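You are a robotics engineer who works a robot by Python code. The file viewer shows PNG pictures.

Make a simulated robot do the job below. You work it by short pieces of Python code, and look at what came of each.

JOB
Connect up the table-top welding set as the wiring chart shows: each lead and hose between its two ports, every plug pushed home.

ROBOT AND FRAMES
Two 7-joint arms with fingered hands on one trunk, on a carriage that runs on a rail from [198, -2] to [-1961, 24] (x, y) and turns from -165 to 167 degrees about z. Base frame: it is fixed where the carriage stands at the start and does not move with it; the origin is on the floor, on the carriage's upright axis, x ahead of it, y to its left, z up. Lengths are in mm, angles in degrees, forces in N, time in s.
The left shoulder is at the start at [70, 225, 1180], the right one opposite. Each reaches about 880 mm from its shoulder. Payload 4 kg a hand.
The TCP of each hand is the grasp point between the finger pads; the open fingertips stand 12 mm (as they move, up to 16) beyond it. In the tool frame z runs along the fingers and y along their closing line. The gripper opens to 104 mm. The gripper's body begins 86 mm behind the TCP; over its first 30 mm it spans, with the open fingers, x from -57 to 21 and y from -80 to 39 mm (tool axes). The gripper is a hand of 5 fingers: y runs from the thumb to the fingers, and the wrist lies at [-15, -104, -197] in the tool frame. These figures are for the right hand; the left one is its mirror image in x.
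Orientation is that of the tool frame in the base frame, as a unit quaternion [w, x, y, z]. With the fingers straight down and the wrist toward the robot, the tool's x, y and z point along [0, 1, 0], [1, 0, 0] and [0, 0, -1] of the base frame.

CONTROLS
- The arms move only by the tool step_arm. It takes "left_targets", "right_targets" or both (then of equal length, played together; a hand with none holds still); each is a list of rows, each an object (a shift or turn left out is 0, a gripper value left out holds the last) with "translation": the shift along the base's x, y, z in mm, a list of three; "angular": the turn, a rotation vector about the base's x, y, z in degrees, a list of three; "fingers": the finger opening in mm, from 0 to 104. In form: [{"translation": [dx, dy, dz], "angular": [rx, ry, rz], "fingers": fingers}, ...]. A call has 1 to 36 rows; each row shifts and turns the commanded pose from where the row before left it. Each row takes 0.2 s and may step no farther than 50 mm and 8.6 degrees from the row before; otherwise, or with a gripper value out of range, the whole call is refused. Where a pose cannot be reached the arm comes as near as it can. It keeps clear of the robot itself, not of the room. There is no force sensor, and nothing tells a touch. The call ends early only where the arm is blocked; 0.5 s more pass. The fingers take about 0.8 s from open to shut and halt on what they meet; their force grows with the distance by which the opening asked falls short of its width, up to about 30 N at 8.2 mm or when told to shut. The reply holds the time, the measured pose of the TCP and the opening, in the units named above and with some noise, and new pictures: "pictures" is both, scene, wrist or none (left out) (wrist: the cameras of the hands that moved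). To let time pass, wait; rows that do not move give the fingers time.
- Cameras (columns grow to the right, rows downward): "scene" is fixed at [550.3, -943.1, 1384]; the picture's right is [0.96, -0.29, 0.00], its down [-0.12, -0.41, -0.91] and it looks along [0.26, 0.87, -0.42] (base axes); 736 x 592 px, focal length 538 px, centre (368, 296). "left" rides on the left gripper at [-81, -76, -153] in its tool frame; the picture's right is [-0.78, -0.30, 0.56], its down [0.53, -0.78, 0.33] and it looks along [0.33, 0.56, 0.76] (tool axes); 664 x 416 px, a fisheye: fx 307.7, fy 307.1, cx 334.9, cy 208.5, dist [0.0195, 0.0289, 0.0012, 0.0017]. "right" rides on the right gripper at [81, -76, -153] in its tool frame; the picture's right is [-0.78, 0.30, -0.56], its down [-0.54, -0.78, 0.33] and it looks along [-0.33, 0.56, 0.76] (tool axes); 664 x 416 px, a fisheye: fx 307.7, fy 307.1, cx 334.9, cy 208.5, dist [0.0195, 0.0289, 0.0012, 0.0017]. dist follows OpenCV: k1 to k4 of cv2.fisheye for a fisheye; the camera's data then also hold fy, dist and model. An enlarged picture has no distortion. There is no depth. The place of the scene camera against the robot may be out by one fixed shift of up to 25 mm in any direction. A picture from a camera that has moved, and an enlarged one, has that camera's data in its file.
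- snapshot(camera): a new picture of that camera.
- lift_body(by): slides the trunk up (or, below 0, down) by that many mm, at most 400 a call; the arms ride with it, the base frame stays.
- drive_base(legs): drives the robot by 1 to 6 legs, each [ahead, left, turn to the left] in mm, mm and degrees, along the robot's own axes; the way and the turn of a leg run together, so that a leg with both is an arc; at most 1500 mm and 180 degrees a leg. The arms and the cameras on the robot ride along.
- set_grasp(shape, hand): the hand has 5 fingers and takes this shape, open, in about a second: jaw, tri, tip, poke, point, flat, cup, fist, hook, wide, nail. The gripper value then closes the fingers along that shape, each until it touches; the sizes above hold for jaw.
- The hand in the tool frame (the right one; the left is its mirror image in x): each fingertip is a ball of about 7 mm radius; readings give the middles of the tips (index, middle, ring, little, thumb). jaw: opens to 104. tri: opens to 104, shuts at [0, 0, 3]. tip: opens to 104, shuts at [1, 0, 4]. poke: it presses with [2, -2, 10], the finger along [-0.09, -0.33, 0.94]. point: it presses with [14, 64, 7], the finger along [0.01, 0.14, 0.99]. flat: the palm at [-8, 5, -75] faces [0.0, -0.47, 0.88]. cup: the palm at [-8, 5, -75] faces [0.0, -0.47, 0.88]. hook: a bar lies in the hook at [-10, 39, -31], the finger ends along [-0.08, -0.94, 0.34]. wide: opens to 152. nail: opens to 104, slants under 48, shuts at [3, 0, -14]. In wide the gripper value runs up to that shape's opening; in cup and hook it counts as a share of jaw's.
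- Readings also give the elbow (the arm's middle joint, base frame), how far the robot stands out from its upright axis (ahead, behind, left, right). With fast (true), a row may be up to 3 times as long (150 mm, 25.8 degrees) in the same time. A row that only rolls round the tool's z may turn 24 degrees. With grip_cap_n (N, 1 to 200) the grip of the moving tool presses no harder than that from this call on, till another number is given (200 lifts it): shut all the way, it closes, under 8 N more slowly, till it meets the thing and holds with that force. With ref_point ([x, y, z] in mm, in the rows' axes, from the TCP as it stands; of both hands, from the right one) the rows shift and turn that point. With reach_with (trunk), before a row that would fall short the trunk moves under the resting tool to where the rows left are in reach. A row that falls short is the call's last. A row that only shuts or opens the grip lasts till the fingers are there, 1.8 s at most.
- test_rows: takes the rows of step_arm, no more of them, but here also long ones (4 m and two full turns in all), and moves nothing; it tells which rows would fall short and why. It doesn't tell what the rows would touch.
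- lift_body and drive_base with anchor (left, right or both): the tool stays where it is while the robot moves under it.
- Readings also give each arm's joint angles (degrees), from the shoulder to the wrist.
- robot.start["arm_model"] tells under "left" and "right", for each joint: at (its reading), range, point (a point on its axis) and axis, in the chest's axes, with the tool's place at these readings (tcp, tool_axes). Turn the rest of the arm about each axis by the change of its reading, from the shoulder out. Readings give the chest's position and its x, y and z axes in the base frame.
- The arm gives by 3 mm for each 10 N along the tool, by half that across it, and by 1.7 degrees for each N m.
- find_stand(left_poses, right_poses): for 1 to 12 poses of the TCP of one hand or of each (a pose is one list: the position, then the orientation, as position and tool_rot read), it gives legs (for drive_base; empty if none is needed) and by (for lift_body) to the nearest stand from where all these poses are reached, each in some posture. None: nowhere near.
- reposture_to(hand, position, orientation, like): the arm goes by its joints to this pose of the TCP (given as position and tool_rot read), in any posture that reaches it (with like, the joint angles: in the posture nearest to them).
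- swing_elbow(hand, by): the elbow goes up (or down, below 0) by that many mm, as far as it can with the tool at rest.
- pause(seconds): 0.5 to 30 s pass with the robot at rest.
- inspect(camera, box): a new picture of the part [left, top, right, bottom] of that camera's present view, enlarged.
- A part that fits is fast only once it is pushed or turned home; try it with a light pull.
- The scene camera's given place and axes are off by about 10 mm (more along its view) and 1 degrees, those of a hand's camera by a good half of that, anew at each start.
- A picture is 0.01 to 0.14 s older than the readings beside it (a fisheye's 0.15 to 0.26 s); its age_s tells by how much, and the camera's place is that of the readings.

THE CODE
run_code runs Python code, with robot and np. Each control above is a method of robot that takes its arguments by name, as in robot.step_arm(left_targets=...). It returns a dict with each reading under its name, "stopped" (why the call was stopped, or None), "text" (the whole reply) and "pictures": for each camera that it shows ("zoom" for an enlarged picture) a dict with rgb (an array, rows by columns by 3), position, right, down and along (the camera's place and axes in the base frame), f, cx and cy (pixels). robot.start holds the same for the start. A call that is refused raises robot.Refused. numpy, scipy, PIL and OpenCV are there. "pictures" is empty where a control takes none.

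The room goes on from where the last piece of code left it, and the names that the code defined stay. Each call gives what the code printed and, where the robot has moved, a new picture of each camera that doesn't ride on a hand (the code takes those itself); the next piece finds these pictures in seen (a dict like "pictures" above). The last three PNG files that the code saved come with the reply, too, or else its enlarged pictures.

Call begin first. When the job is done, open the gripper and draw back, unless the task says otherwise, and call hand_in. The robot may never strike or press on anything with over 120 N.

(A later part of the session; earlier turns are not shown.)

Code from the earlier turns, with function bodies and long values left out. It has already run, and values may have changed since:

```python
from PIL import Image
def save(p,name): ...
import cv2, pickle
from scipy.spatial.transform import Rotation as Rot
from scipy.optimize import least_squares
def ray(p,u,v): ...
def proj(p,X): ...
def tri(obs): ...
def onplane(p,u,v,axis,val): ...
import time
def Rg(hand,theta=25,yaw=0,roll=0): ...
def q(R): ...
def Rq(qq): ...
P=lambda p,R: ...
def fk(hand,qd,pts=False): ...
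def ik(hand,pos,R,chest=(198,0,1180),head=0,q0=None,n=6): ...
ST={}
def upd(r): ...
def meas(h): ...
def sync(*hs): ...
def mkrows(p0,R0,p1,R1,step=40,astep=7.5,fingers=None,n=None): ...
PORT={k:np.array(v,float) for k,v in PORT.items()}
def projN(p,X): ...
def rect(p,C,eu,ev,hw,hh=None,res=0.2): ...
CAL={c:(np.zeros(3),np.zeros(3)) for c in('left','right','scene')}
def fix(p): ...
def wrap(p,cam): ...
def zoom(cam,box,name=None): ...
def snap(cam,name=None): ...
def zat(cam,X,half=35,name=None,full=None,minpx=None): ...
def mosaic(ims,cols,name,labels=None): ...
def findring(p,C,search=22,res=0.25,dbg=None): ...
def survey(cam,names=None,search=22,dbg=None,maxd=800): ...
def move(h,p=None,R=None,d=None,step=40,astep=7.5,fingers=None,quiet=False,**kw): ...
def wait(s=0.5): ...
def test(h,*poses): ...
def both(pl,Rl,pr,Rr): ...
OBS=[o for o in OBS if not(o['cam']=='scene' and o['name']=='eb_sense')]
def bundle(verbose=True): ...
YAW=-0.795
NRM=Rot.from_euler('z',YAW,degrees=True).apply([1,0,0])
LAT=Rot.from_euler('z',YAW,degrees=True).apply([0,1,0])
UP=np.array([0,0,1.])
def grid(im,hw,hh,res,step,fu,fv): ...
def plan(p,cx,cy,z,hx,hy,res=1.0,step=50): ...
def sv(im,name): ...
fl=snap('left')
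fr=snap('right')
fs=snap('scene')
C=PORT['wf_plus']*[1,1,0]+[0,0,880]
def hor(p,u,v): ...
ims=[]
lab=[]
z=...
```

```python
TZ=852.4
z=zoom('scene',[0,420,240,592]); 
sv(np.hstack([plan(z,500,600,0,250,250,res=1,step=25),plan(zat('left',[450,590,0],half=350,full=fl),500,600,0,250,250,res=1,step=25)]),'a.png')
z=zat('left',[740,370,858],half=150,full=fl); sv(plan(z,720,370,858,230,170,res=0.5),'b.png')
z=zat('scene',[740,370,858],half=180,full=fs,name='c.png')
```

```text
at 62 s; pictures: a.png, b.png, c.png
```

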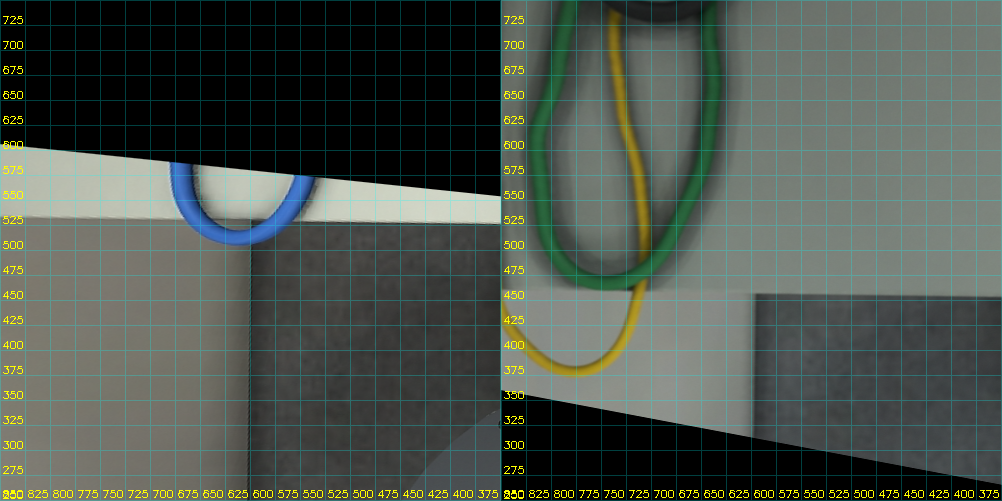

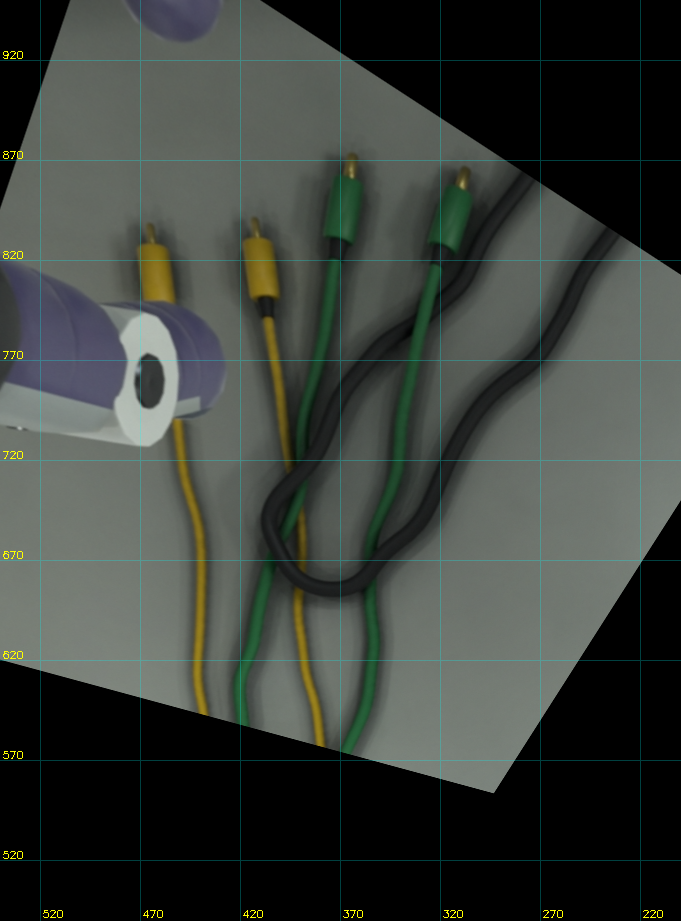

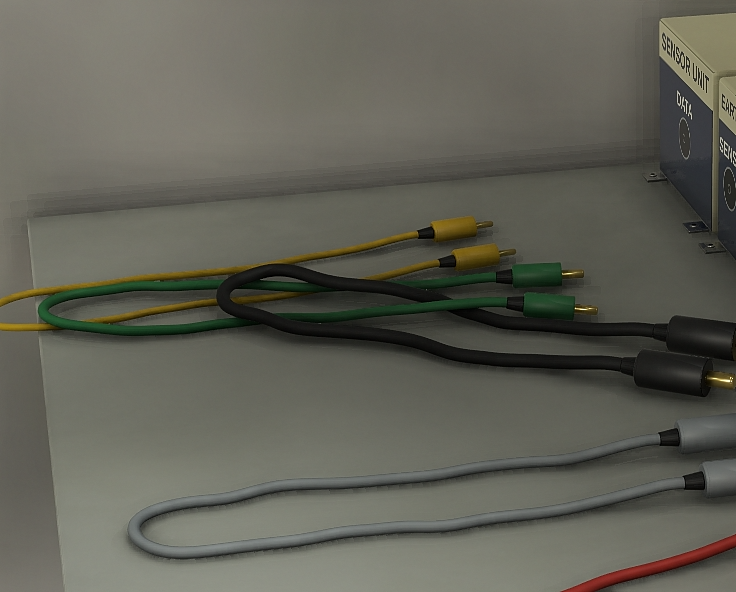

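```python
from scipy.optimize import minimize
from scipy.ndimage import map_coordinates
# barrel radius, barrel length, pin radius, pin length
DIM=dict(blue=(7.5,30,2.75,14),red=(7.5,30,2.75,14),green=(7.5,30,2.75,14),orange=(11,42,4.5,16),black=(11,42,4.5,16),white=(7,28,2,12),yellow=(7,28,2,12),grey=(10,36,6,10))
def axis(yaw,pitch): y,p=np.radians([yaw,pitch]); return np.array([np.cos(p)*np.cos(y),np.cos(p)*np.sin(y),np.sin(p)])
# plug pose: [x,y,z of the barrel's front-face centre, yaw, pitch]
def outline(pose,dim,cam,smax=None):
    rb,Lb,rp,Lp=dim; F=np.array(pose[:3]); a=axis(*pose[3:5]); v=F-cam; v/=np.linalg.norm(v)
    n=np.cross(a,v); n/=np.linalg.norm(n); m=np.cross(a,n); m*=np.sign(m@v)   # m: away from the camera
    av=a@v; ap=a-av*v; ap/=np.linalg.norm(ap); P=[];N=[]
    s0=min(max(0,(rb-rp)*av/np.sqrt(1-av*av))+1.5,Lp-3)
    for sg in(1,-1):
        for s in np.linspace(-(smax or Lb)+1.5,-1.5,14): P.append(F+a*s+sg*n*rb); N.append(sg*n)
        for s in np.linspace(s0,Lp-1.2,8): P.append(F+a*s+sg*n*rp); N.append(sg*n)
    k=-np.sign(av) if av else 1
    for t in np.linspace(-1.1,1.1,9):
        e=np.cos(t)*m*k+np.sin(t)*n; nn=np.sin(t)*n*abs(av)+np.cos(t)*ap; nn/=np.linalg.norm(nn)
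        P.append(F-a*0.3+e*(rb-0.3)); N.append(nn)
        if not smax: P.append(F-a*(Lb-0.3)+e*(rb-0.3)) ; N.append(nn)
        if abs(t)<0.9: P.append(F+a*(Lp-0.3)+e*(rp-0.3)); N.append(nn)
    return np.array(P),np.array(N)
def escore(pose,dim,views,lev,smax=None):
    tot=0
    for p in views:
        P,N=outline(pose,dim,p['position'],smax); mm=np.linalg.norm(np.array(pose[:3])-p['position'])/p['f']; h=max(lev,1.2*mm)
        if lev not in p.setdefault('bl',{}): p['bl'][lev]=cv2.GaussianBlur(np.sqrt(np.asarray(p['rgb']).astype(np.float32)+6),(0,0),max(0.7,0.7*h/mm))
        uv=projN(p,np.r_[P+N*h,P-N*h]).astype(np.float32)
        c=cv2.remap(p['bl'][lev],uv[None,:,0],uv[None,:,1],cv2.INTER_LINEAR,borderMode=cv2.BORDER_REPLICATE)[0]; d=c[:len(P)]-c[len(P):]
        g=np.sqrt(d.mean(1)**2+6*d.var(1)); tot+=np.log1p(g/0.7).mean()
    return tot/len(views)
def fitplug(pose0,dim,views,sd=(3,3,3,6,6),smax=None,ntry=8,levels=(1.5,0.7,0.3),prior=0.01):
    pose0=np.array(pose0,float); sd=np.array(sd,float); fr=sd>0; rng=np.random.default_rng(1); res=[]
    def ex(x): p=pose0.copy(); p[fr]+=x*sd[fr]; return p
    for k in range(ntry):
        x=rng.normal(size=fr.sum())*0.6*(k>0)
        for j,lev in enumerate(levels):
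            s=minimize(lambda x:-escore(ex(x),dim,views,lev,smax)+prior*(x**2).sum(),x,method='Nelder-Mead',options=dict(initial_simplex=np.r_[[x],x+np.eye(len(x))*0.5/(1+2*j)],xatol=0.01,fatol=1e-3,maxfev=200)); x=s.x
        res.append((s.fun,ex(x)))
    res.sort(key=lambda r:r[0]); return res[0][1],-res[0][0]
def pview(p,pose,dim,extra=(),hw=42,hh=24,res=0.12,ctr=-8,draw=True):
    F=np.array(pose[:3]); a=axis(*pose[3:5]); C=F+a*ctr; v=C-p['position']; v/=np.linalg.norm(v); eu=a-(a@v)*v; eu/=np.linalg.norm(eu); ev=np.cross(v,eu)
    im=rect(p,C,eu,ev,hw,hh,res); im=(255*(im/255.)**0.75).astype(np.uint8)
    def px(X):
        d=X-p['position']; Y=p['position']+d*((C-p['position'])@v)/(d@v)-C; return int(round((Y@eu+hw)/res)),int(round((Y@ev+hh)/res))
    if draw:
        for X in outline(pose,dim,p['position'])[0]: cv2.circle(im,px(X),1,(0,255,0),-1)
        for X in extra: cv2.circle(im,px(np.array(X)),1,(255,0,255),-1)
    return im
def tipc(h):
    p,R=meas(h); f=np.array(ST[h+'_fingertips']); return p+R.apply(f[[0,4]])
PL={}
move('right',[790,-336,1000],Rg('right',30,5),fingers=34)
move('right',[810,-336,930]); wait()
pose=[850,-334.5,860,4,0]
vs=[zat('right',np.array(pose[:3])-[10,0,0],45),zat('scene',np.array(pose[:3])-[10,0,0],45)]
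t0=time.time(); pose,s=fitplug(pose,DIM['blue'],vs); print(pose,s,time.time()-t0)
mosaic([pview(v,pose,DIM['blue']) for v in vs],2,'a.png'); snap('right','b.png')
```

```text
["right joints allow a turn about the tool's z of: [40.0, -110.0]"]
right at [ 791.3 -335.9 1001.4] err [1.3 0.1 1.4] [0.1 0.3 0.3] w 31.2  
["right joints allow a turn about the tool's z of: [50.0, -360.0]"]
right at [ 810.6 -334.1  929. ] err [ 0.6  1.9 -1. ] [-0.1 -0.1  0.1] w 31.2  
[ 850.1 -336.1  860.8    5.1   -0.1] 1.257740333608229 7.0061986446380615
at 67 s; pictures: scene, a.png, b.png
```

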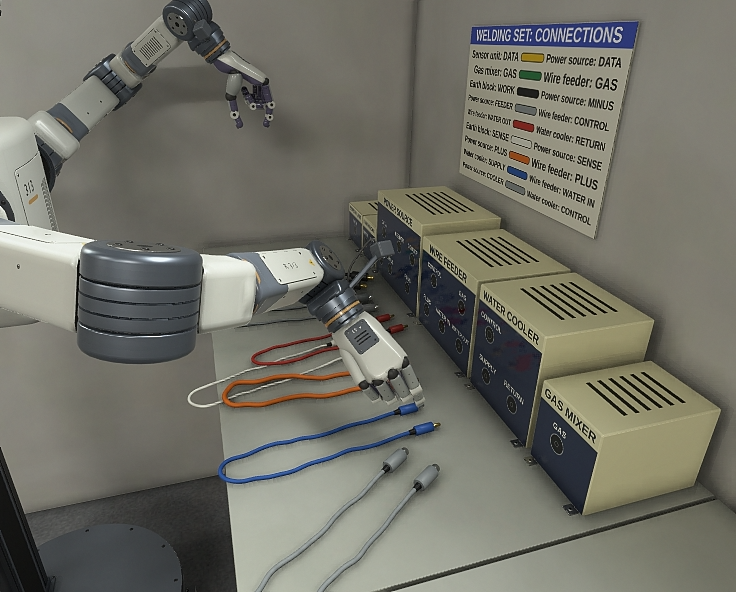

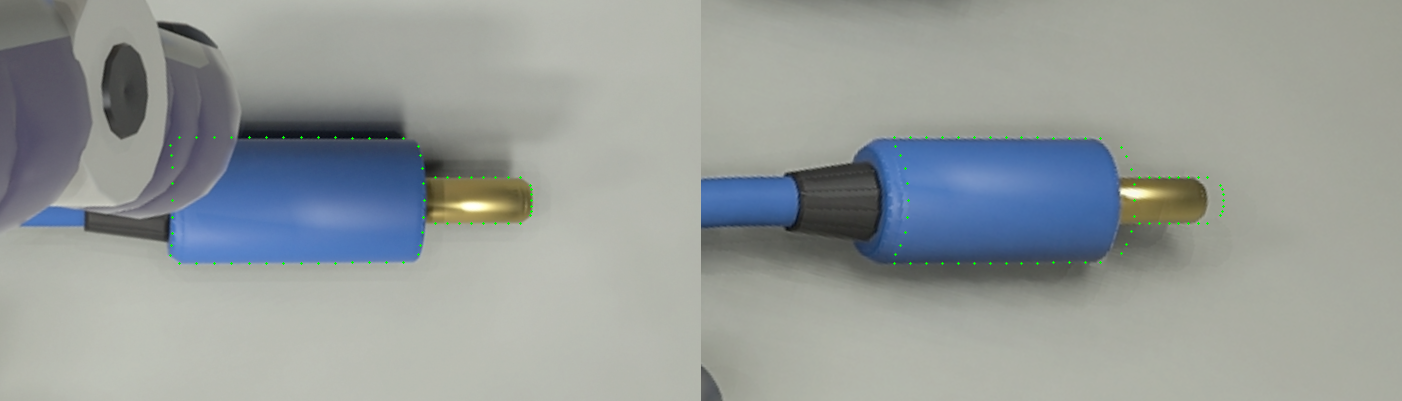

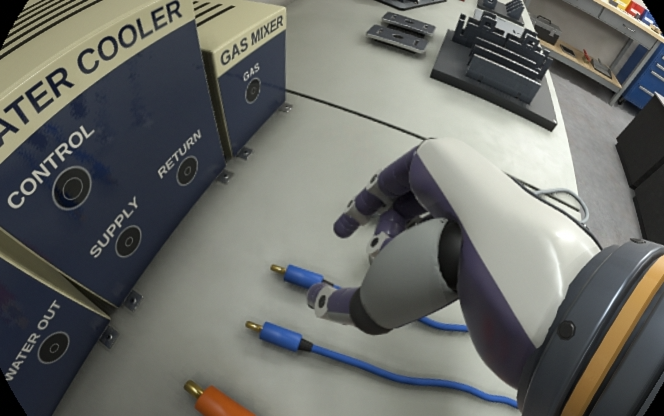

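```python
import inspect as _i
def outline(pose,dim,cam,smax=None):
    rb,Lb,rp,Lp=dim; F=np.array(pose[:3]); a=axis(*pose[3:5]); v=F-cam; v/=np.linalg.norm(v)
    n=np.array([a[1]*v[2]-a[2]*v[1],a[2]*v[0]-a[0]*v[2],a[0]*v[1]-a[1]*v[0]]); n/=np.linalg.norm(n)
    av=a@v; m=v-av*a; m/=np.linalg.norm(m); ap=a-av*v; ap/=np.linalg.norm(ap)
    s0=min(max(0,(rb-rp)*av/np.sqrt(1-av*av))+1.5,Lp-3)
    sb=np.linspace(-(smax or Lb)+1.5,-1.5,14)[:,None]; sp=np.linspace(s0,Lp-1.2,8)[:,None]
    P=[F+a*sb+n*rb,F+a*sb-n*rb,F+a*sp+n*rp,F+a*sp-n*rp]; N=[np.tile(n,(14,1)),np.tile(-n,(14,1)),np.tile(n,(8,1)),np.tile(-n,(8,1))]
    k=-np.sign(av) if av else 1
    t=np.linspace(-1.0,1.0,8)[:,None]; e=np.cos(t)*m*k+np.sin(t)*n; nn=np.sin(t)*n*abs(av)+np.cos(t)*ap; nn/=np.linalg.norm(nn,axis=1)[:,None]
    P+=[F-a*0.1+e*(rb-0.6),(F+a*(Lp-0.1)+e*(rp-0.5))[1:-1]]; N+=[nn,nn[1:-1]]
    if not smax: P.append(F-a*(Lb-0.1)-e*(rb-0.6)); N.append(nn)
    return np.vstack(P),np.vstack(N)
def move(h,p=None,R=None,d=None,step=40,astep=7.5,fingers=None,quiet=False,**kw):
    p0,R0=meas(h); p1=np.array(p,float) if p is not None else p0+(np.array(d,float) if d is not None else 0); R1=R0 if R is None else R
    rows=mkrows(p0,R0,p1,R1,step,astep,fingers); short=False
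    for i in range(0,len(rows),36):
        r=upd(robot.step_arm(**{h+'_targets':rows[i:i+36]},pictures='none',**kw))
        msgs=[l for l in r['text'].split('\n') if not any(l.startswith(s) for s in('t:','left_','right_','trunk travel','robot x','stands out','chest','left joints allow','right joints allow'))]
        short='out of reach' in r['text']
        if msgs: print(msgs)
        if r.get('stopped') or short: break
    pm,Rm=meas(h); ea=np.degrees((Rm*R1.inv()).as_rotvec())
    bad=bool(r.get('stopped') or short or np.linalg.norm(pm-p1)>8 or np.linalg.norm(ea)>3)
    if not quiet or bad: print(h,'at',pm,'err',pm-p1,ea,'w',ST[h+'_width'],'BAD' if bad else '', ST[h+'_joint angles'] if bad else '')
    if ST['left_elbow'][1]>495: print('left elbow y',ST['left_elbow'][1])
    return not bad
def settle(h,n=2):
    ps=[];Rs=[]
    for _ in range(n): wait(); p,R=meas(h); ps.append(p); Rs.append(R)
    ST[h+'_position']=np.mean(ps,0).tolist(); ST[h+'_tool_rot']=q(Rot.concatenate(Rs).mean()); return meas(h)
def grip(h,w,**kw):
    r=upd(robot.step_arm(**{h+'_targets':[{'fingers':float(w)}]},pictures='none',**kw)); print('width',ST[h+'_width'],np.array(ST[h+'_fingertips'])[[0,4]].tolist())
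def grasp_pose(h,pose,dim,back=None,theta=30,dz=0.3):
    rb,Lb,rp,Lp=dim; a=axis(pose[3],0); G=np.array(pose[:3])-axis(*pose[3:5])*(back or Lb*0.56); G[2]=max(G[2]+dz,TZ+8.0)
    R=Rg(h,theta,pose[3]); return G-R.apply([0,0,3.2]),R
pg,R=grasp_pose('right',pose,DIM['blue']); print(pg)
move('right',pg+[0,0,25],R); settle('right'); move('right',pg,R,step=10); settle('right'); print(meas('right')[0]-pg,tipc('right'))
vs=[zat('right',pose[:3]-np.array([10,0,0]),45),zat('scene',pose[:3]-np.array([20,0,-15]),70)]
save(vs[0],'a.png'); save(vs[1],'b.png')
```

```text
[ 831.8 -337.7  863.9]
right at [ 831.2 -339.1  890.1] err [-0.6 -1.4  1.2] [ 0.1 -0.3 -0.4] w 31.2  
left elbow y 507.7
right at [ 831.7 -336.6  863.6] err [-0.1  1.1 -0.3] [0.1 0.2 0.2] w 31.3  
left elbow y 509.7
[ 0.3  1.1 -0.1] [[ 835.5 -360.1  860.3]
 [ 831.7 -311.2  861.5]]
at 71 s; pictures: scene, a.png, b.png
```

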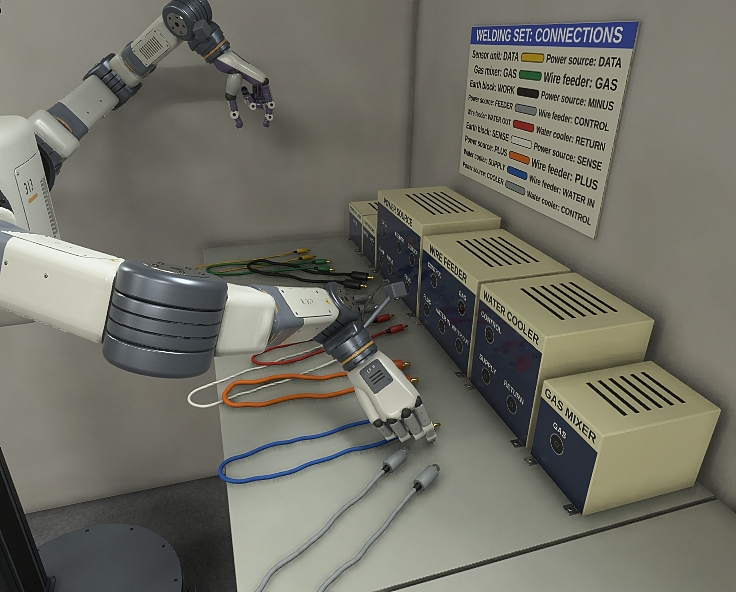

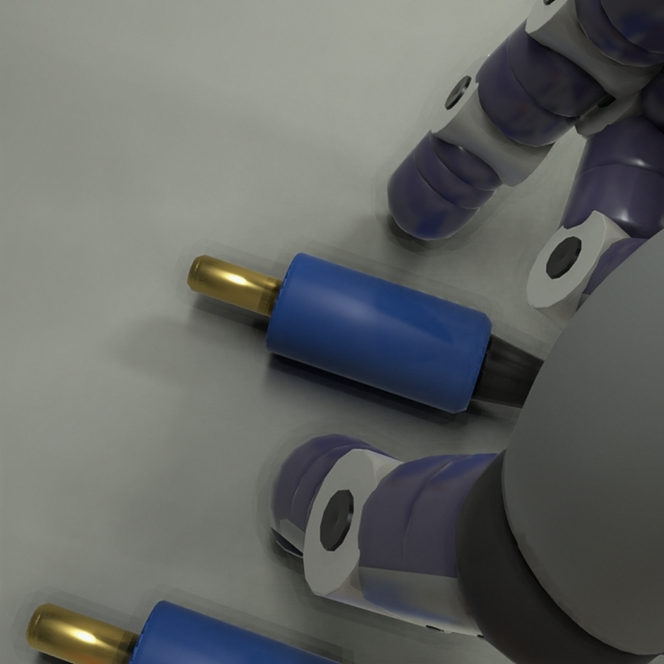

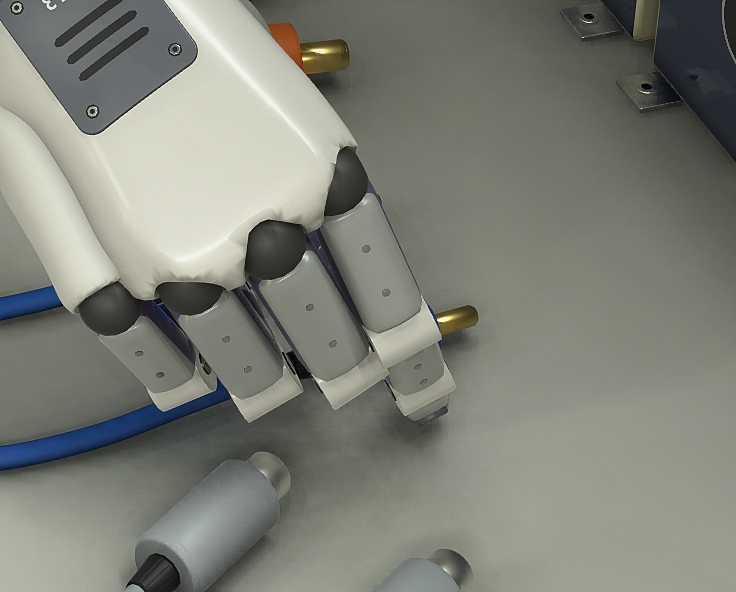

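```python
move('left',[740,170,1200]); print(ST['left_elbow'])
settle('right'); print(meas('right')[0]-pg)
grip('right',18); grip('right',0); wait(); print(ST['right_width'],tipc('right'))
move('right',d=[0,0,30],step=10); settle('right'); print(ST['right_width'],tipc('right'))
g=tipc('right').mean(0); p0=np.r_[g+axis(5,0)*17,5,0]
vs=[zat('right',p0[:3],45),zat('scene',p0[:3],45)]
pose,s=fitplug(p0,DIM['blue'],vs,sd=(2,2,2,5,8),ntry=5); print(pose,s)
mosaic([pview(v,pose,DIM['blue']) for v in vs],2,'a.png')
```

```text
left at [ 739.8  169.9 1199.9] err [-0.2 -0.1 -0.1] [0.1 0.1 0. ] w 38.9  
[469.2, 449.3, 1313.3]
[-0.8  0.4 -0.5]
width 17.0 [[2.3, 12.3, 3.3], [0.5, -14.1, 1.9]]
width 11.0 [[1.8, 10.6, 2.8], [0.7, -10.1, 1.7]]
11.6 [[ 833.9 -348.4  861.9]
 [ 830.  -326.1  863.2]]
right at [ 831.3 -337.6  893.7] err [ 0.9  0.3 -1.3] [-0.   0.1 -0. ] w 0.1  
0.1 [[ 831.9 -323.2  900.4]
 [ 824.8 -346.7  893.4]]
[ 841.5 -335.9  899.2   10.1    2.8] 0.3077508636337225
at 79 s; pictures: scene, a.png
```

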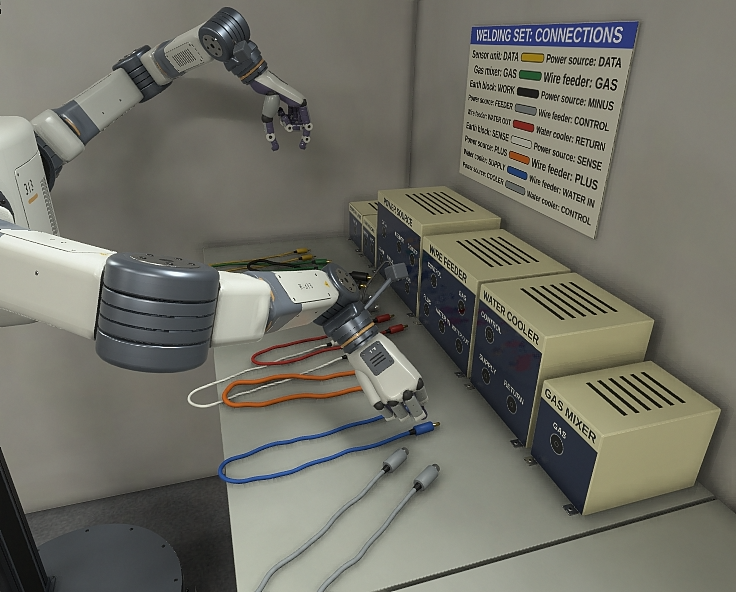

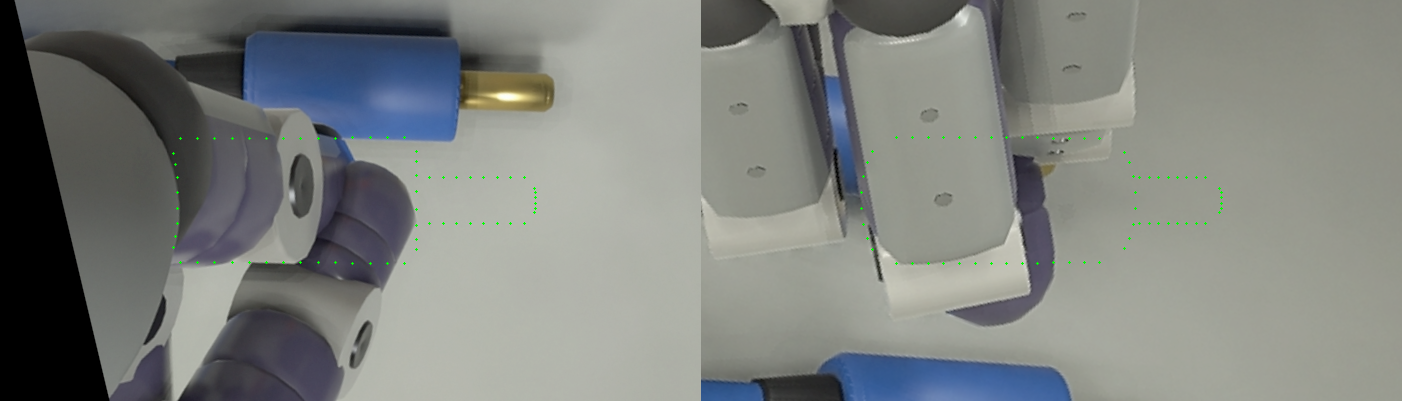

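```python
grip('right',34); move('right',d=[-20,0,35]); settle('right')
p0=np.array([850.1,-336.1,860,5,0]); vs=[zat('right',p0[:3]-[10,0,0],45)]
pose,s=fitplug(p0,DIM['blue'],vs,sd=(3,3,0,5,0),ntry=4); print(pose,s); ims=[pview(vs[0],pose,DIM['blue'])]
pg,R=grasp_pose('right',pose,DIM['blue']); pg[2]-=2.5; print(pg)
move('right',pg+[0,0,20],R); settle('right'); move('right',pg,R,step=10); settle('right'); print(meas('right')[0]-pg,tipc('right'))
grip('right',20); print(tipc('right'))
grip('right',0,grip_cap_n=10); settle('right'); print(ST['right_width'],tipc('right'))
ims.append(pview(zat('right',p0[:3]-[10,0,0],45),pose,DIM['blue']))
move('right',d=[0,0,16],step=8); print(ST['right_width'],tipc('right'))
for i in range(2):
    wait(1); print(ST['right_width'],tipc('right')); pp=pose+[0,0,16,0,0]; ims.append(pview(zat('right',pp[:3]-[10,0,0],45),pp,DIM['blue']))
mosaic(ims,2,'a.png')
```

```text
width 32.9 [[-1.3, 24.3, 4.5], [0.6, -25.2, 3.3]]
right at [ 810.7 -336.9  929.2] err [-0.6  0.6  0.7] [0. 0. 0.] w 32.9  
[ 847.5 -335.3  860.     6.7    0. ] 1.4900104548041302
[ 829.2 -337.5  860.7]
right at [ 830.2 -338.2  878.7] err [ 1.  -0.7 -2. ] [-0.1 -0.2 -0.1] w 32.9  
right at [ 828.9 -338.   863.4] err [-0.3 -0.5  2.7] [0.1 0.2 0.3] w 33.4  
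[-0.6 -0.7  2.4] [[ 832.6 -362.1  858.4]
 [ 826.4 -313.5  860.7]]
width 15.4 [[1.5, 14.0, 3.6], [1.2, -14.7, 2.2]]
[[ 834.2 -350.7  860.6]
 [ 829.7 -322.3  861.7]]
width 12.3 [[0.9, 12.8, 4.8], [1.3, -13.3, 2.8]]
12.5 [[ 834.  -349.6  859.8]
 [ 830.1 -325.4  861.7]]
right at [ 829.1 -339.   877.6] err [-0.5 -1.9 -1.4] [-0. -0.  0.] w 12.3  
12.3 [[ 833.5 -351.4  874.4]
 [ 829.6 -327.2  876.2]]
12.3 [[ 833.6 -351.3  873.9]
 [ 829.7 -327.1  875.7]]
12.3 [[ 833.7 -351.3  874. ]
 [ 829.8 -327.1  875.8]]
at 92 s; pictures: scene, a.png
```

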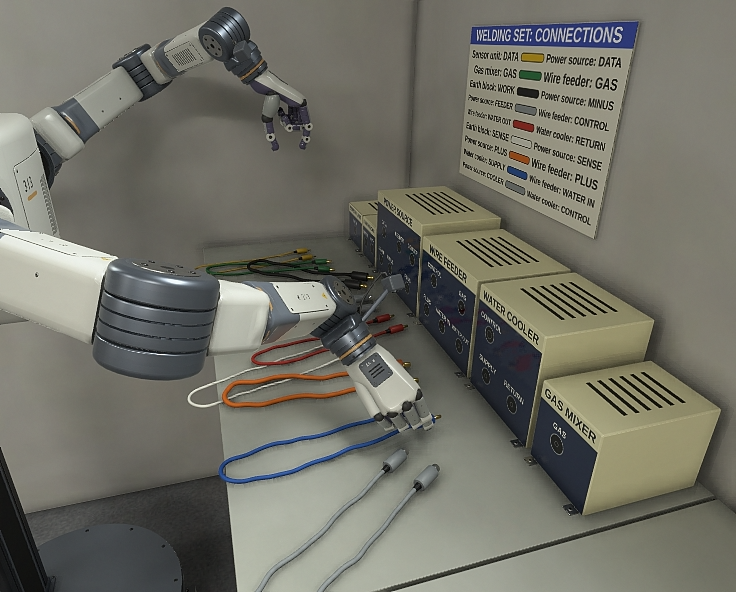

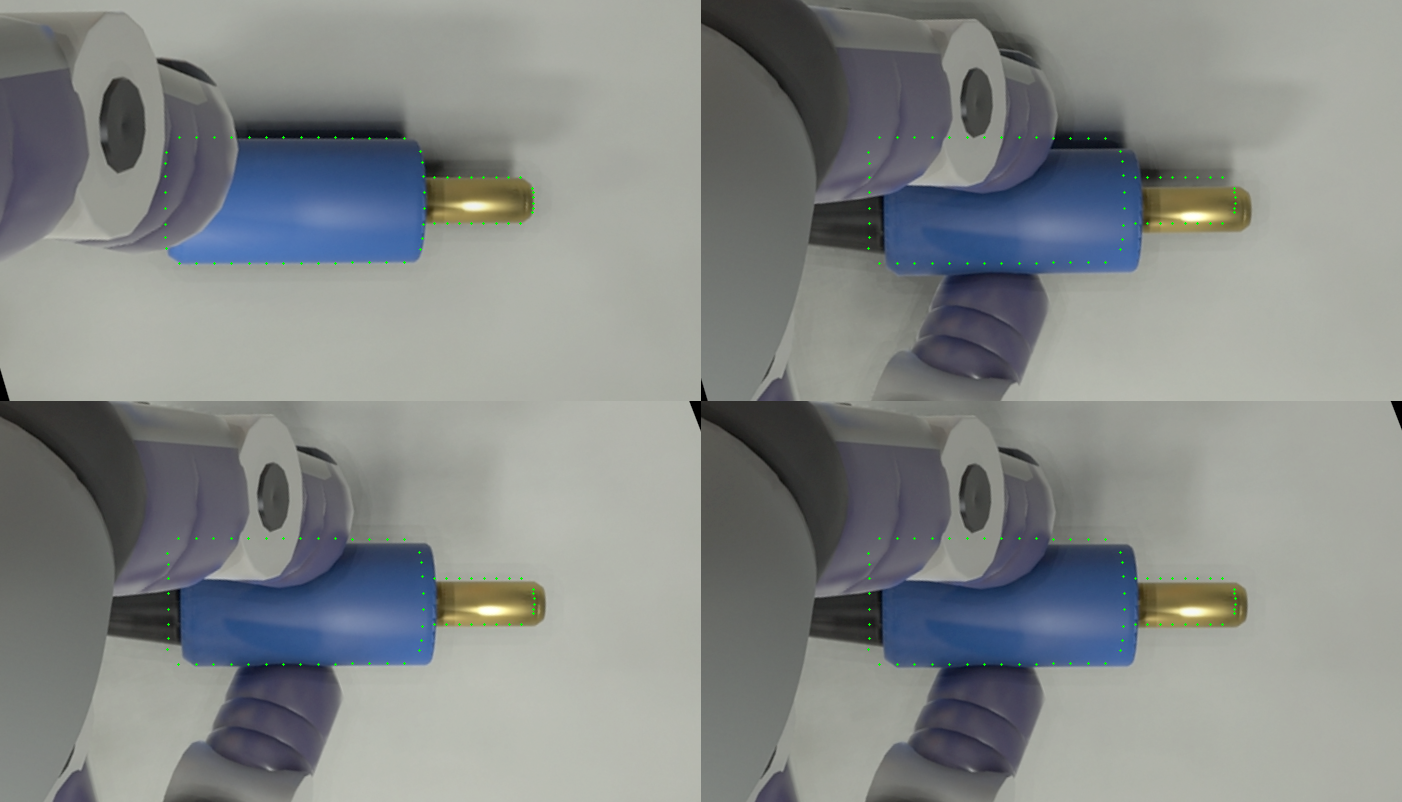

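```python
INH={}
def set_inhand(h,pose):
    p,R=meas(h); INH[h]=(R.inv().apply(np.array(pose[:3])-p),R.inv().apply(axis(*pose[3:5])))
def pred(h):
    p,R=meas(h); F=p+R.apply(INH[h][0]); a=R.apply(INH[h][1]); return np.r_[F,np.degrees(np.arctan2(a[1],a[0])),np.degrees(np.arcsin(a[2]))]
def rot_between(a,b):
    c=np.cross(a,b); s=np.linalg.norm(c); return Rot.from_rotvec(c/max(s,1e-12)*np.arctan2(s,a@b))
def hand_for(h,F,a=None):
    p,R=meas(h); a=NRM if a is None else a; c=pred(h)
    R1=Rot.from_euler('z',np.degrees(np.arctan2(a[1],a[0]))-c[3],degrees=True)*R
    R1=rot_between(R1.apply(INH[h][1]),a)*R1
    return np.array(F)-R1.apply(INH[h][0]),R1
def anchor(p,port,search=4):
    f=findring(p,PORT[port],search)
    if f['score']<0.35 or f['inl']<0.45: print('ring weak',p['cam'],round(f['score'],2),round(f['inl'],2)); return p
    d0=f['X']-p['position']; d1=PORT[port]-p['position']; Rr=rot_between(d0/np.linalg.norm(d0),d1/np.linalg.norm(d1))
    for k in('right','down','along'): p[k]=Rr.apply(p[k])
    print('ring',p['cam'],(f['X']-PORT[port])[1:],round(f['score'],2),round(f['inl'],2)); return p
def rel(pose,dim,port):
    a=axis(*pose[3:5]); T=np.array(pose[:3])+a*dim[3]-PORT[port]; return np.array([T@NRM,T@LAT,T[2],pose[3]-YAW,pose[4]])
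def ringpts(port,r=13.5): return [PORT[port]+r*(np.cos(t)*LAT+np.sin(t)*UP) for t in np.linspace(0,2*np.pi,24,endpoint=False)]+[PORT[port]]
def look(h,col,port,cams=None,sd=(1.5,2,2.5,4,6),name='a.png',ntry=5,update=True):
    dim=DIM[col]; p0=pred(h); X=(p0[:3]+PORT[port])/2-NRM*5
    vs=[anchor(zat(c,X,48),port) for c in(cams or[h,'scene'])]
    pose,s=fitplug(p0,dim,vs,sd=sd,ntry=ntry)
    print('pred',rel(p0,dim,port),'seen [gap,left,up,yaw,pitch]',rel(pose,dim,port),'score',round(s,2))
    mosaic([pview(v,pose,dim,ringpts(port),ctr=3) for v in vs],2,name)
    if update: set_inhand(h,pose)
    global VS; VS=vs
    return pose
p0=pose+[1,-1,15,0,0]; vs=[zat('right',p0[:3],45),zat('scene',p0[:3],45)]
pose,s=fitplug(p0,DIM['blue'],vs[:1],sd=(2,2,0,4,0),ntry=3); print(pose,s); set_inhand('right',pose)
port='wc_sup'; p,R=hand_for('right',PORT[port]-NRM*(14+10))
move('right',p-NRM*40,R,step=20); move('right',p,R,step=15); settle('right')
pose=look('right','blue',port)
```

```text
[ 849.3 -336.   875.     6.3    0. ] 1.4376001180512346
right at [ 879.4 -285.1  898.9] err [-0.9  0.9 -0.7] [-0.  -0.2  0.1] w 12.3  
right at [ 921.1 -286.2  900. ] err [0.8 0.3 0.4] [-0.1 -0.1  0.2] w 12.3  
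ring right [-0.9 -0.5] 0.88 1.0
ring scene [ 0.4 -0.1] 0.85 1.0
pred [-9.3  0.   0.4  0.1  0.2] seen [gap,left,up,yaw,pitch] [-10.6  -0.1   0.5   2.6   1.8] score 1.07
at 96 s; pictures: scene, a.png
```

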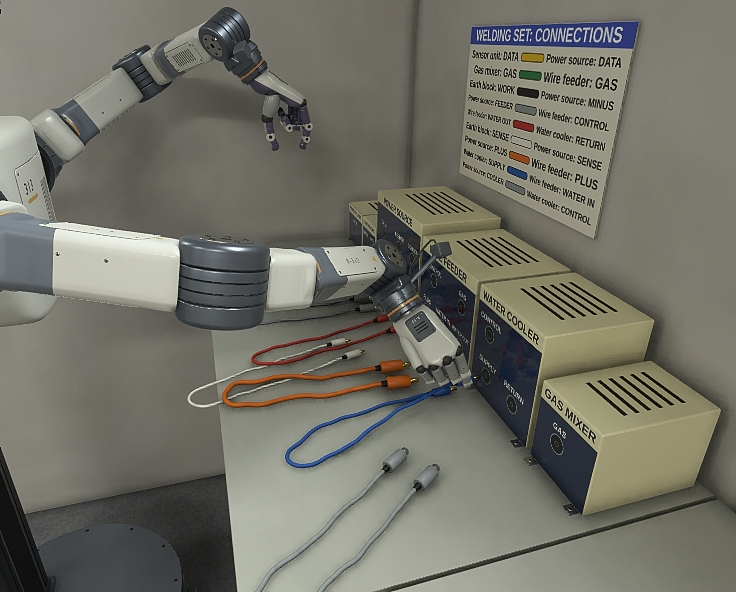

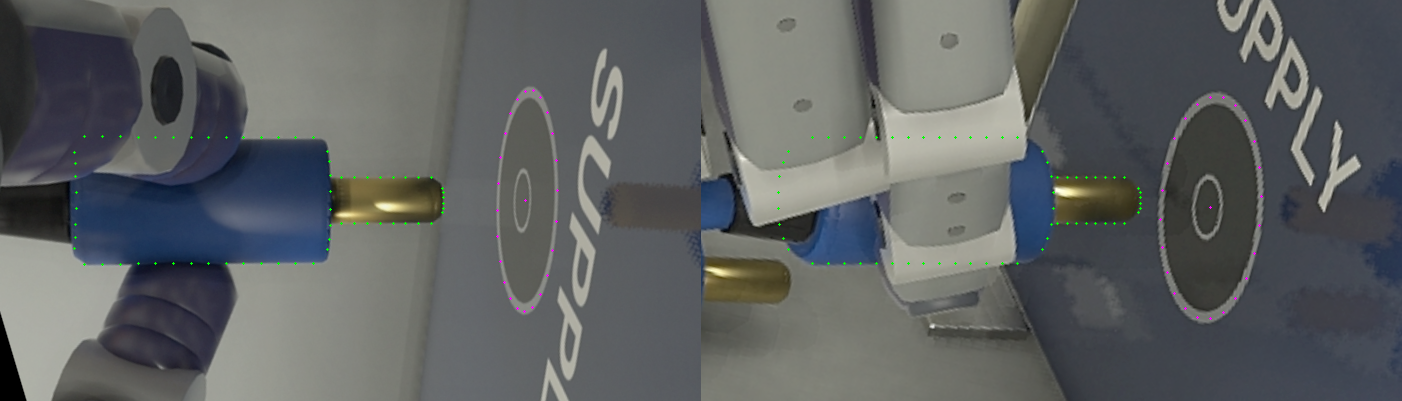

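```python
def nudge(h,pose,col,port,gap,rot=True,**kw):
    "relative move that takes the seen pose to the port's axis with the tip at -gap"
    p,R=meas(h); a=axis(*pose[3:5]); T=np.array(pose[:3])+a*DIM[col][3]
    dR=Rot.identity()
    if rot:
        dR=Rot.from_euler('z',YAW-pose[3],degrees=True); dR=rot_between(dR.apply(a),NRM)*dR
    p1=PORT[port]-NRM*gap+dR.apply(p-T)
    return move(h,p1,dR*R,step=8,astep=4,quiet=True,**kw)
nudge('right',pose,'blue',port,3); settle('right'); pose=look('right','blue',port,sd=(1,1.5,1.5,3,4))
```

```text
ring weak right 0.34 0.7
ring scene [ 0.4 -0.1] 0.79 0.94
pred [-3.5  0.4 -1.2  0.  -0.1] seen [gap,left,up,yaw,pitch] [-2.1 -0.1 -0.6  0.2 -0.2] score 1.0
at 98 s; pictures: scene, a.png
```

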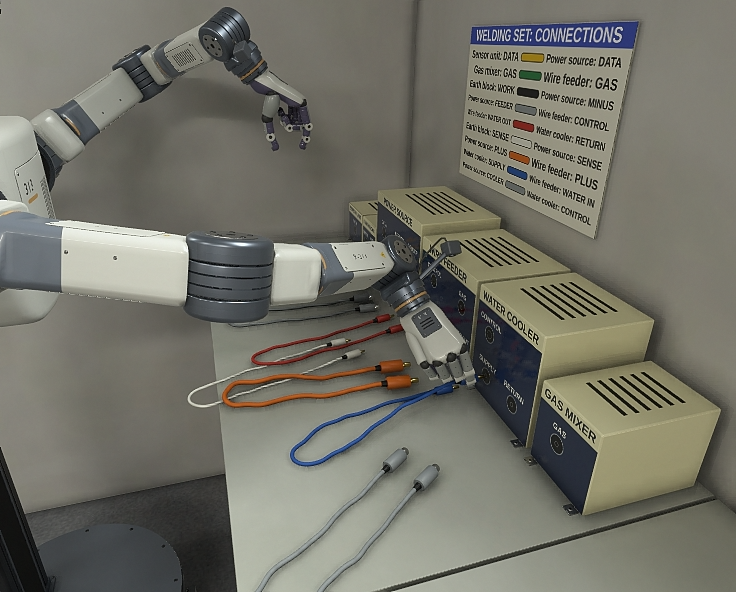

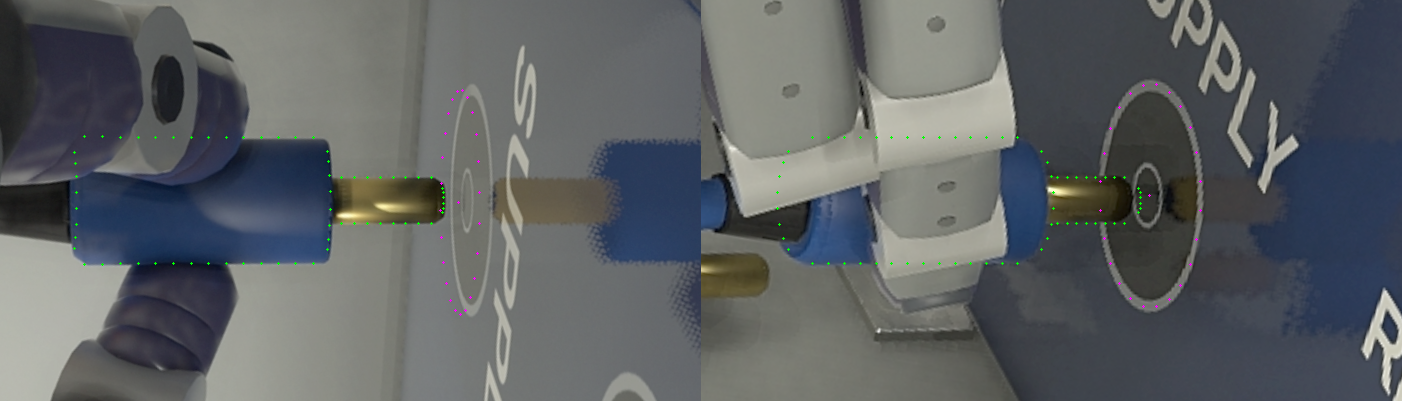

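```python
def anchor(p,port,search=4,verbose=True):
    C=PORT[port]; mm=np.linalg.norm(C-p['position'])/p['f']; g=np.sqrt(np.asarray(p['rgb']).astype(np.float32).mean(-1)+6); g=cv2.GaussianBlur(g,(0,0),0.7)
    t=np.linspace(0,2*np.pi,72,endpoint=False)[:,None]; e=np.cos(t)*LAT+np.sin(t)*UP
    c0=projN(p,C+e*13.45); dv=projN(p,C+e*15.0)-c0; L=np.linalg.norm(dv,axis=1)[:,None]; dv=dv/L*np.maximum(L,2.5)
    def sc(sh):
        f=lambda uv:cv2.remap(g,(uv[None,:,0]+sh[:,:1]).astype(np.float32),(uv[None,:,1]+sh[:,1:]).astype(np.float32),cv2.INTER_LINEAR,borderMode=cv2.BORDER_REPLICATE)
        m=f(c0); r=m-np.maximum(f(c0+dv),f(c0-dv)); return np.tanh(np.clip(r,0,None)/1.5).mean(1)
    n=int(search/mm); xx,yy=np.meshgrid(np.arange(-n,n+1),np.arange(-n,n+1)); sh=np.c_[xx.ravel(),yy.ravel()].astype(float); s=sc(sh); b=sh[s.argmax()]
    xx,yy=np.meshgrid(np.arange(-1.5,1.6,0.15),np.arange(-1.5,1.6,0.15)); sh=b+np.c_[xx.ravel(),yy.ravel()]; s=sc(sh); b=sh[s.argmax()]
    if s.max()<0.15: print('ring weak',p['cam'],round(float(s.max()),2)); return p
    d0=ray(p,*(proj(p,C)+b))[1]; d1=C-p['position']; Rr=rot_between(d0,d1/np.linalg.norm(d1))
    for k in('right','down','along'): p[k]=Rr.apply(p[k])
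    if verbose: print('ring',p['cam'],b*mm,round(float(s.max()),2),end='; ')
    return p
pose=look('right','blue',port,sd=(1,1.5,1.5,3,4),ntry=3)
nudge('right',pose,'blue',port,2,rot=False)
p0=meas('right')[0]; ims=[]
for d in (6,5,4):
    move('right',d=NRM*d,step=2,quiet=True); wait(); print(meas('right')[0]-p0,ST['right_width'])
    c=pred('right'); ims+=[pview(anchor(zat(cam,PORT[port]-NRM*12,48),port),c,DIM['blue'],ringpts(port),ctr=0,res=0.15) for cam in('right','scene')]; print(rel(c,DIM['blue'],port))
mosaic(ims,2,'a.png')
```

```text
ring right [-1.4 -0.2] 0.58; ring scene [-0.2  0.1] 0.87; pred [-2.1 -0.1 -0.6  0.2 -0.2] seen [gap,left,up,yaw,pitch] [-3.2 -0.2 -0.1  0.5  0.1] score 1.12
[ 6.8 -1.  -0.5] 12.8
ring right [ 0.5 -0.2] 0.44; ring scene [-0.2 -0. ] 0.86; [ 4.9 -2.3  1.   0.4  0. ]
[11.   0.   0.4] 12.4
ring right [-0.9 -1. ] 0.27; ring scene [-0.2 -0. ] 0.72; [ 9.  -1.2  1.9  0.4  0. ]
[12.2 -0.8 -0.7] 12.4
ring right [-0.5 -0.9] 0.26; ring scene [-0.2 -0.1] 0.65; [10.3 -2.   0.7  0.4 -0.2]
at 103 s; pictures: scene, a.png
```

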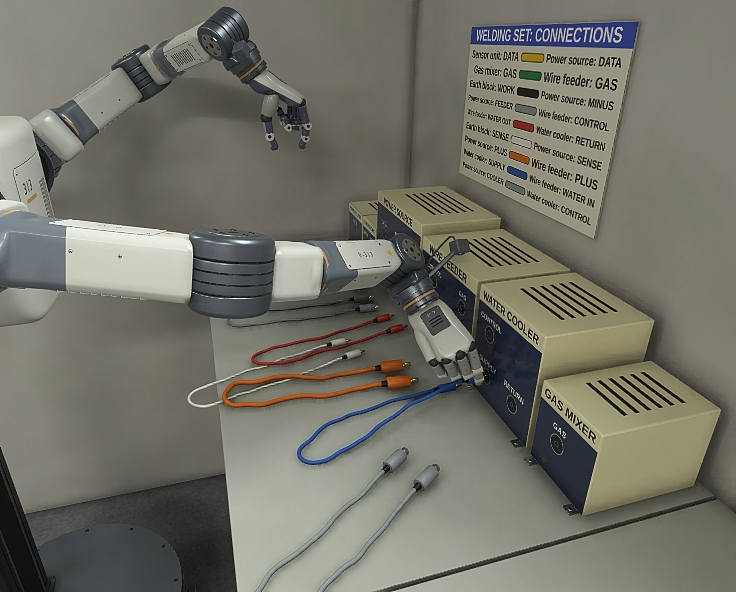

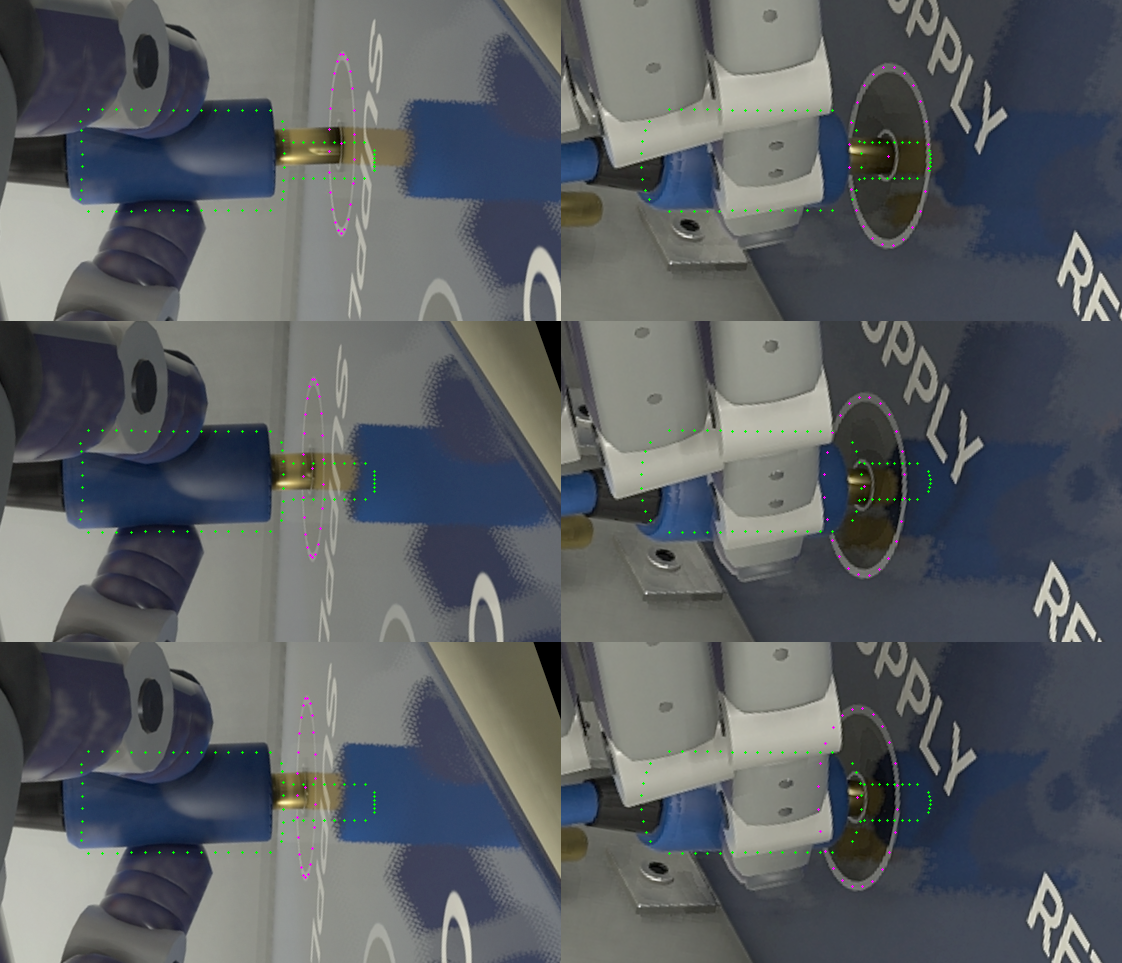

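```python
def gapview(h,col,port,cams=None,res=0.15):
    home=np.r_[PORT[port]-NRM*0.4,YAW,0]
    return [pview(anchor(zat(cam,PORT[port]-NRM*12,48),port,verbose=False),home,DIM[col],ringpts(port),ctr=-8,res=res) for cam in(cams or(h,'scene'))]
grip('right',0,grip_cap_n=16); ims=[]
for d in (3,3,3):
    move('right',d=NRM*d,step=1.5,quiet=True); wait(); print(meas('right')[0]-p0,ST['right_width'],np.array(ST['right_fingertips'])[[0,4]].tolist())
    ims+=gapview('right','blue',port)
mosaic(ims,2,'a.png')
```

```text
width 11.3 [[1.6, 12.6, 4.0], [-0.1, -9.1, 2.1]]
[14.  -0.8  0.7] 11.5 [[4.1, 12.0, 3.9], [-0.1, -9.1, 2.1]]
[22.1 -0.7  4.7] 8.8 [[0.6, 7.8, 2.4], [3.1, -6.0, 1.1]]
ring weak right 0.11
[22.6  0.6  5.3] 8.6 [[0.6, 7.8, 2.4], [2.0, -5.4, 1.3]]
ring weak right 0.09
at 107 s; pictures: scene, a.png
```

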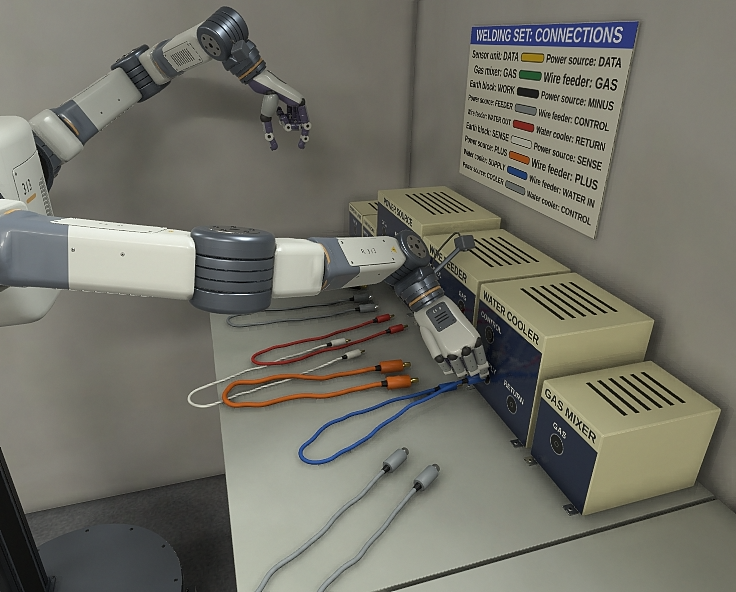

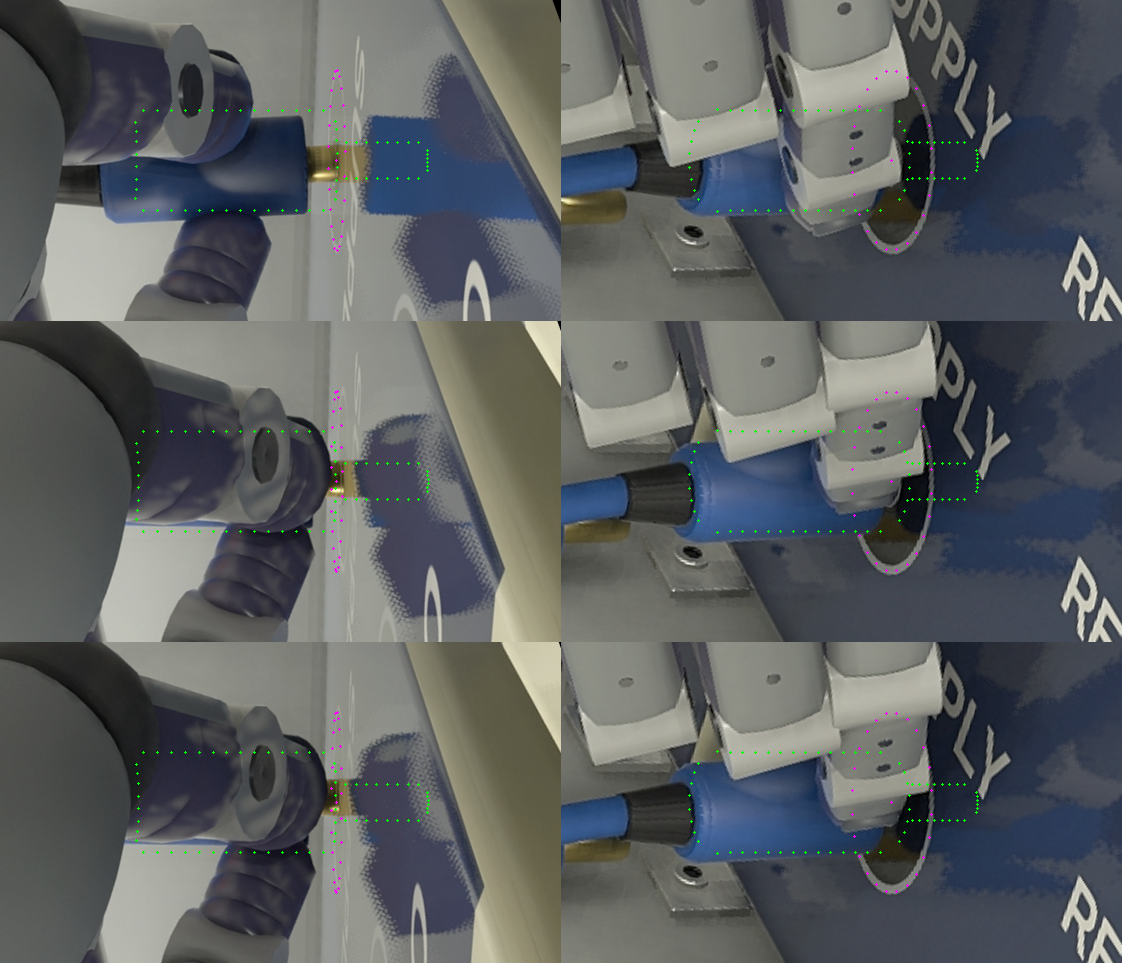

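```python
grip('right',30); move('right',d=[-35,0,25],step=10); settle('right')
vs=[anchor(zat(c,PORT[port]-NRM*15,48),port) for c in('right','scene')]
pose,s=fitplug(np.r_[PORT[port]-NRM*3.5,YAW,1],DIM['blue'],vs,sd=(2,1,1,3,3),ntry=4); print(rel(pose,DIM['blue'],port),s)
mosaic([pview(v,pose,DIM['blue'],ringpts(port),ctr=-14) for v in vs],2,'a.png')
```

```text
width 31.0 [[-0.2, 23.3, 3.9], [-0.1, -23.6, 3.7]]
right at [ 918.2 -285.2  926.3] err [-1.4  0.7  0.8] [-0.1  0.  -0. ] w 31.1  
ring right [-0.5  0.7] 0.69; ring scene [-0.2 -0.2] 0.79; [9.7 0.  0.  0.7 1.9] 1.1508259683564375
at 111 s; pictures: scene, a.png
```

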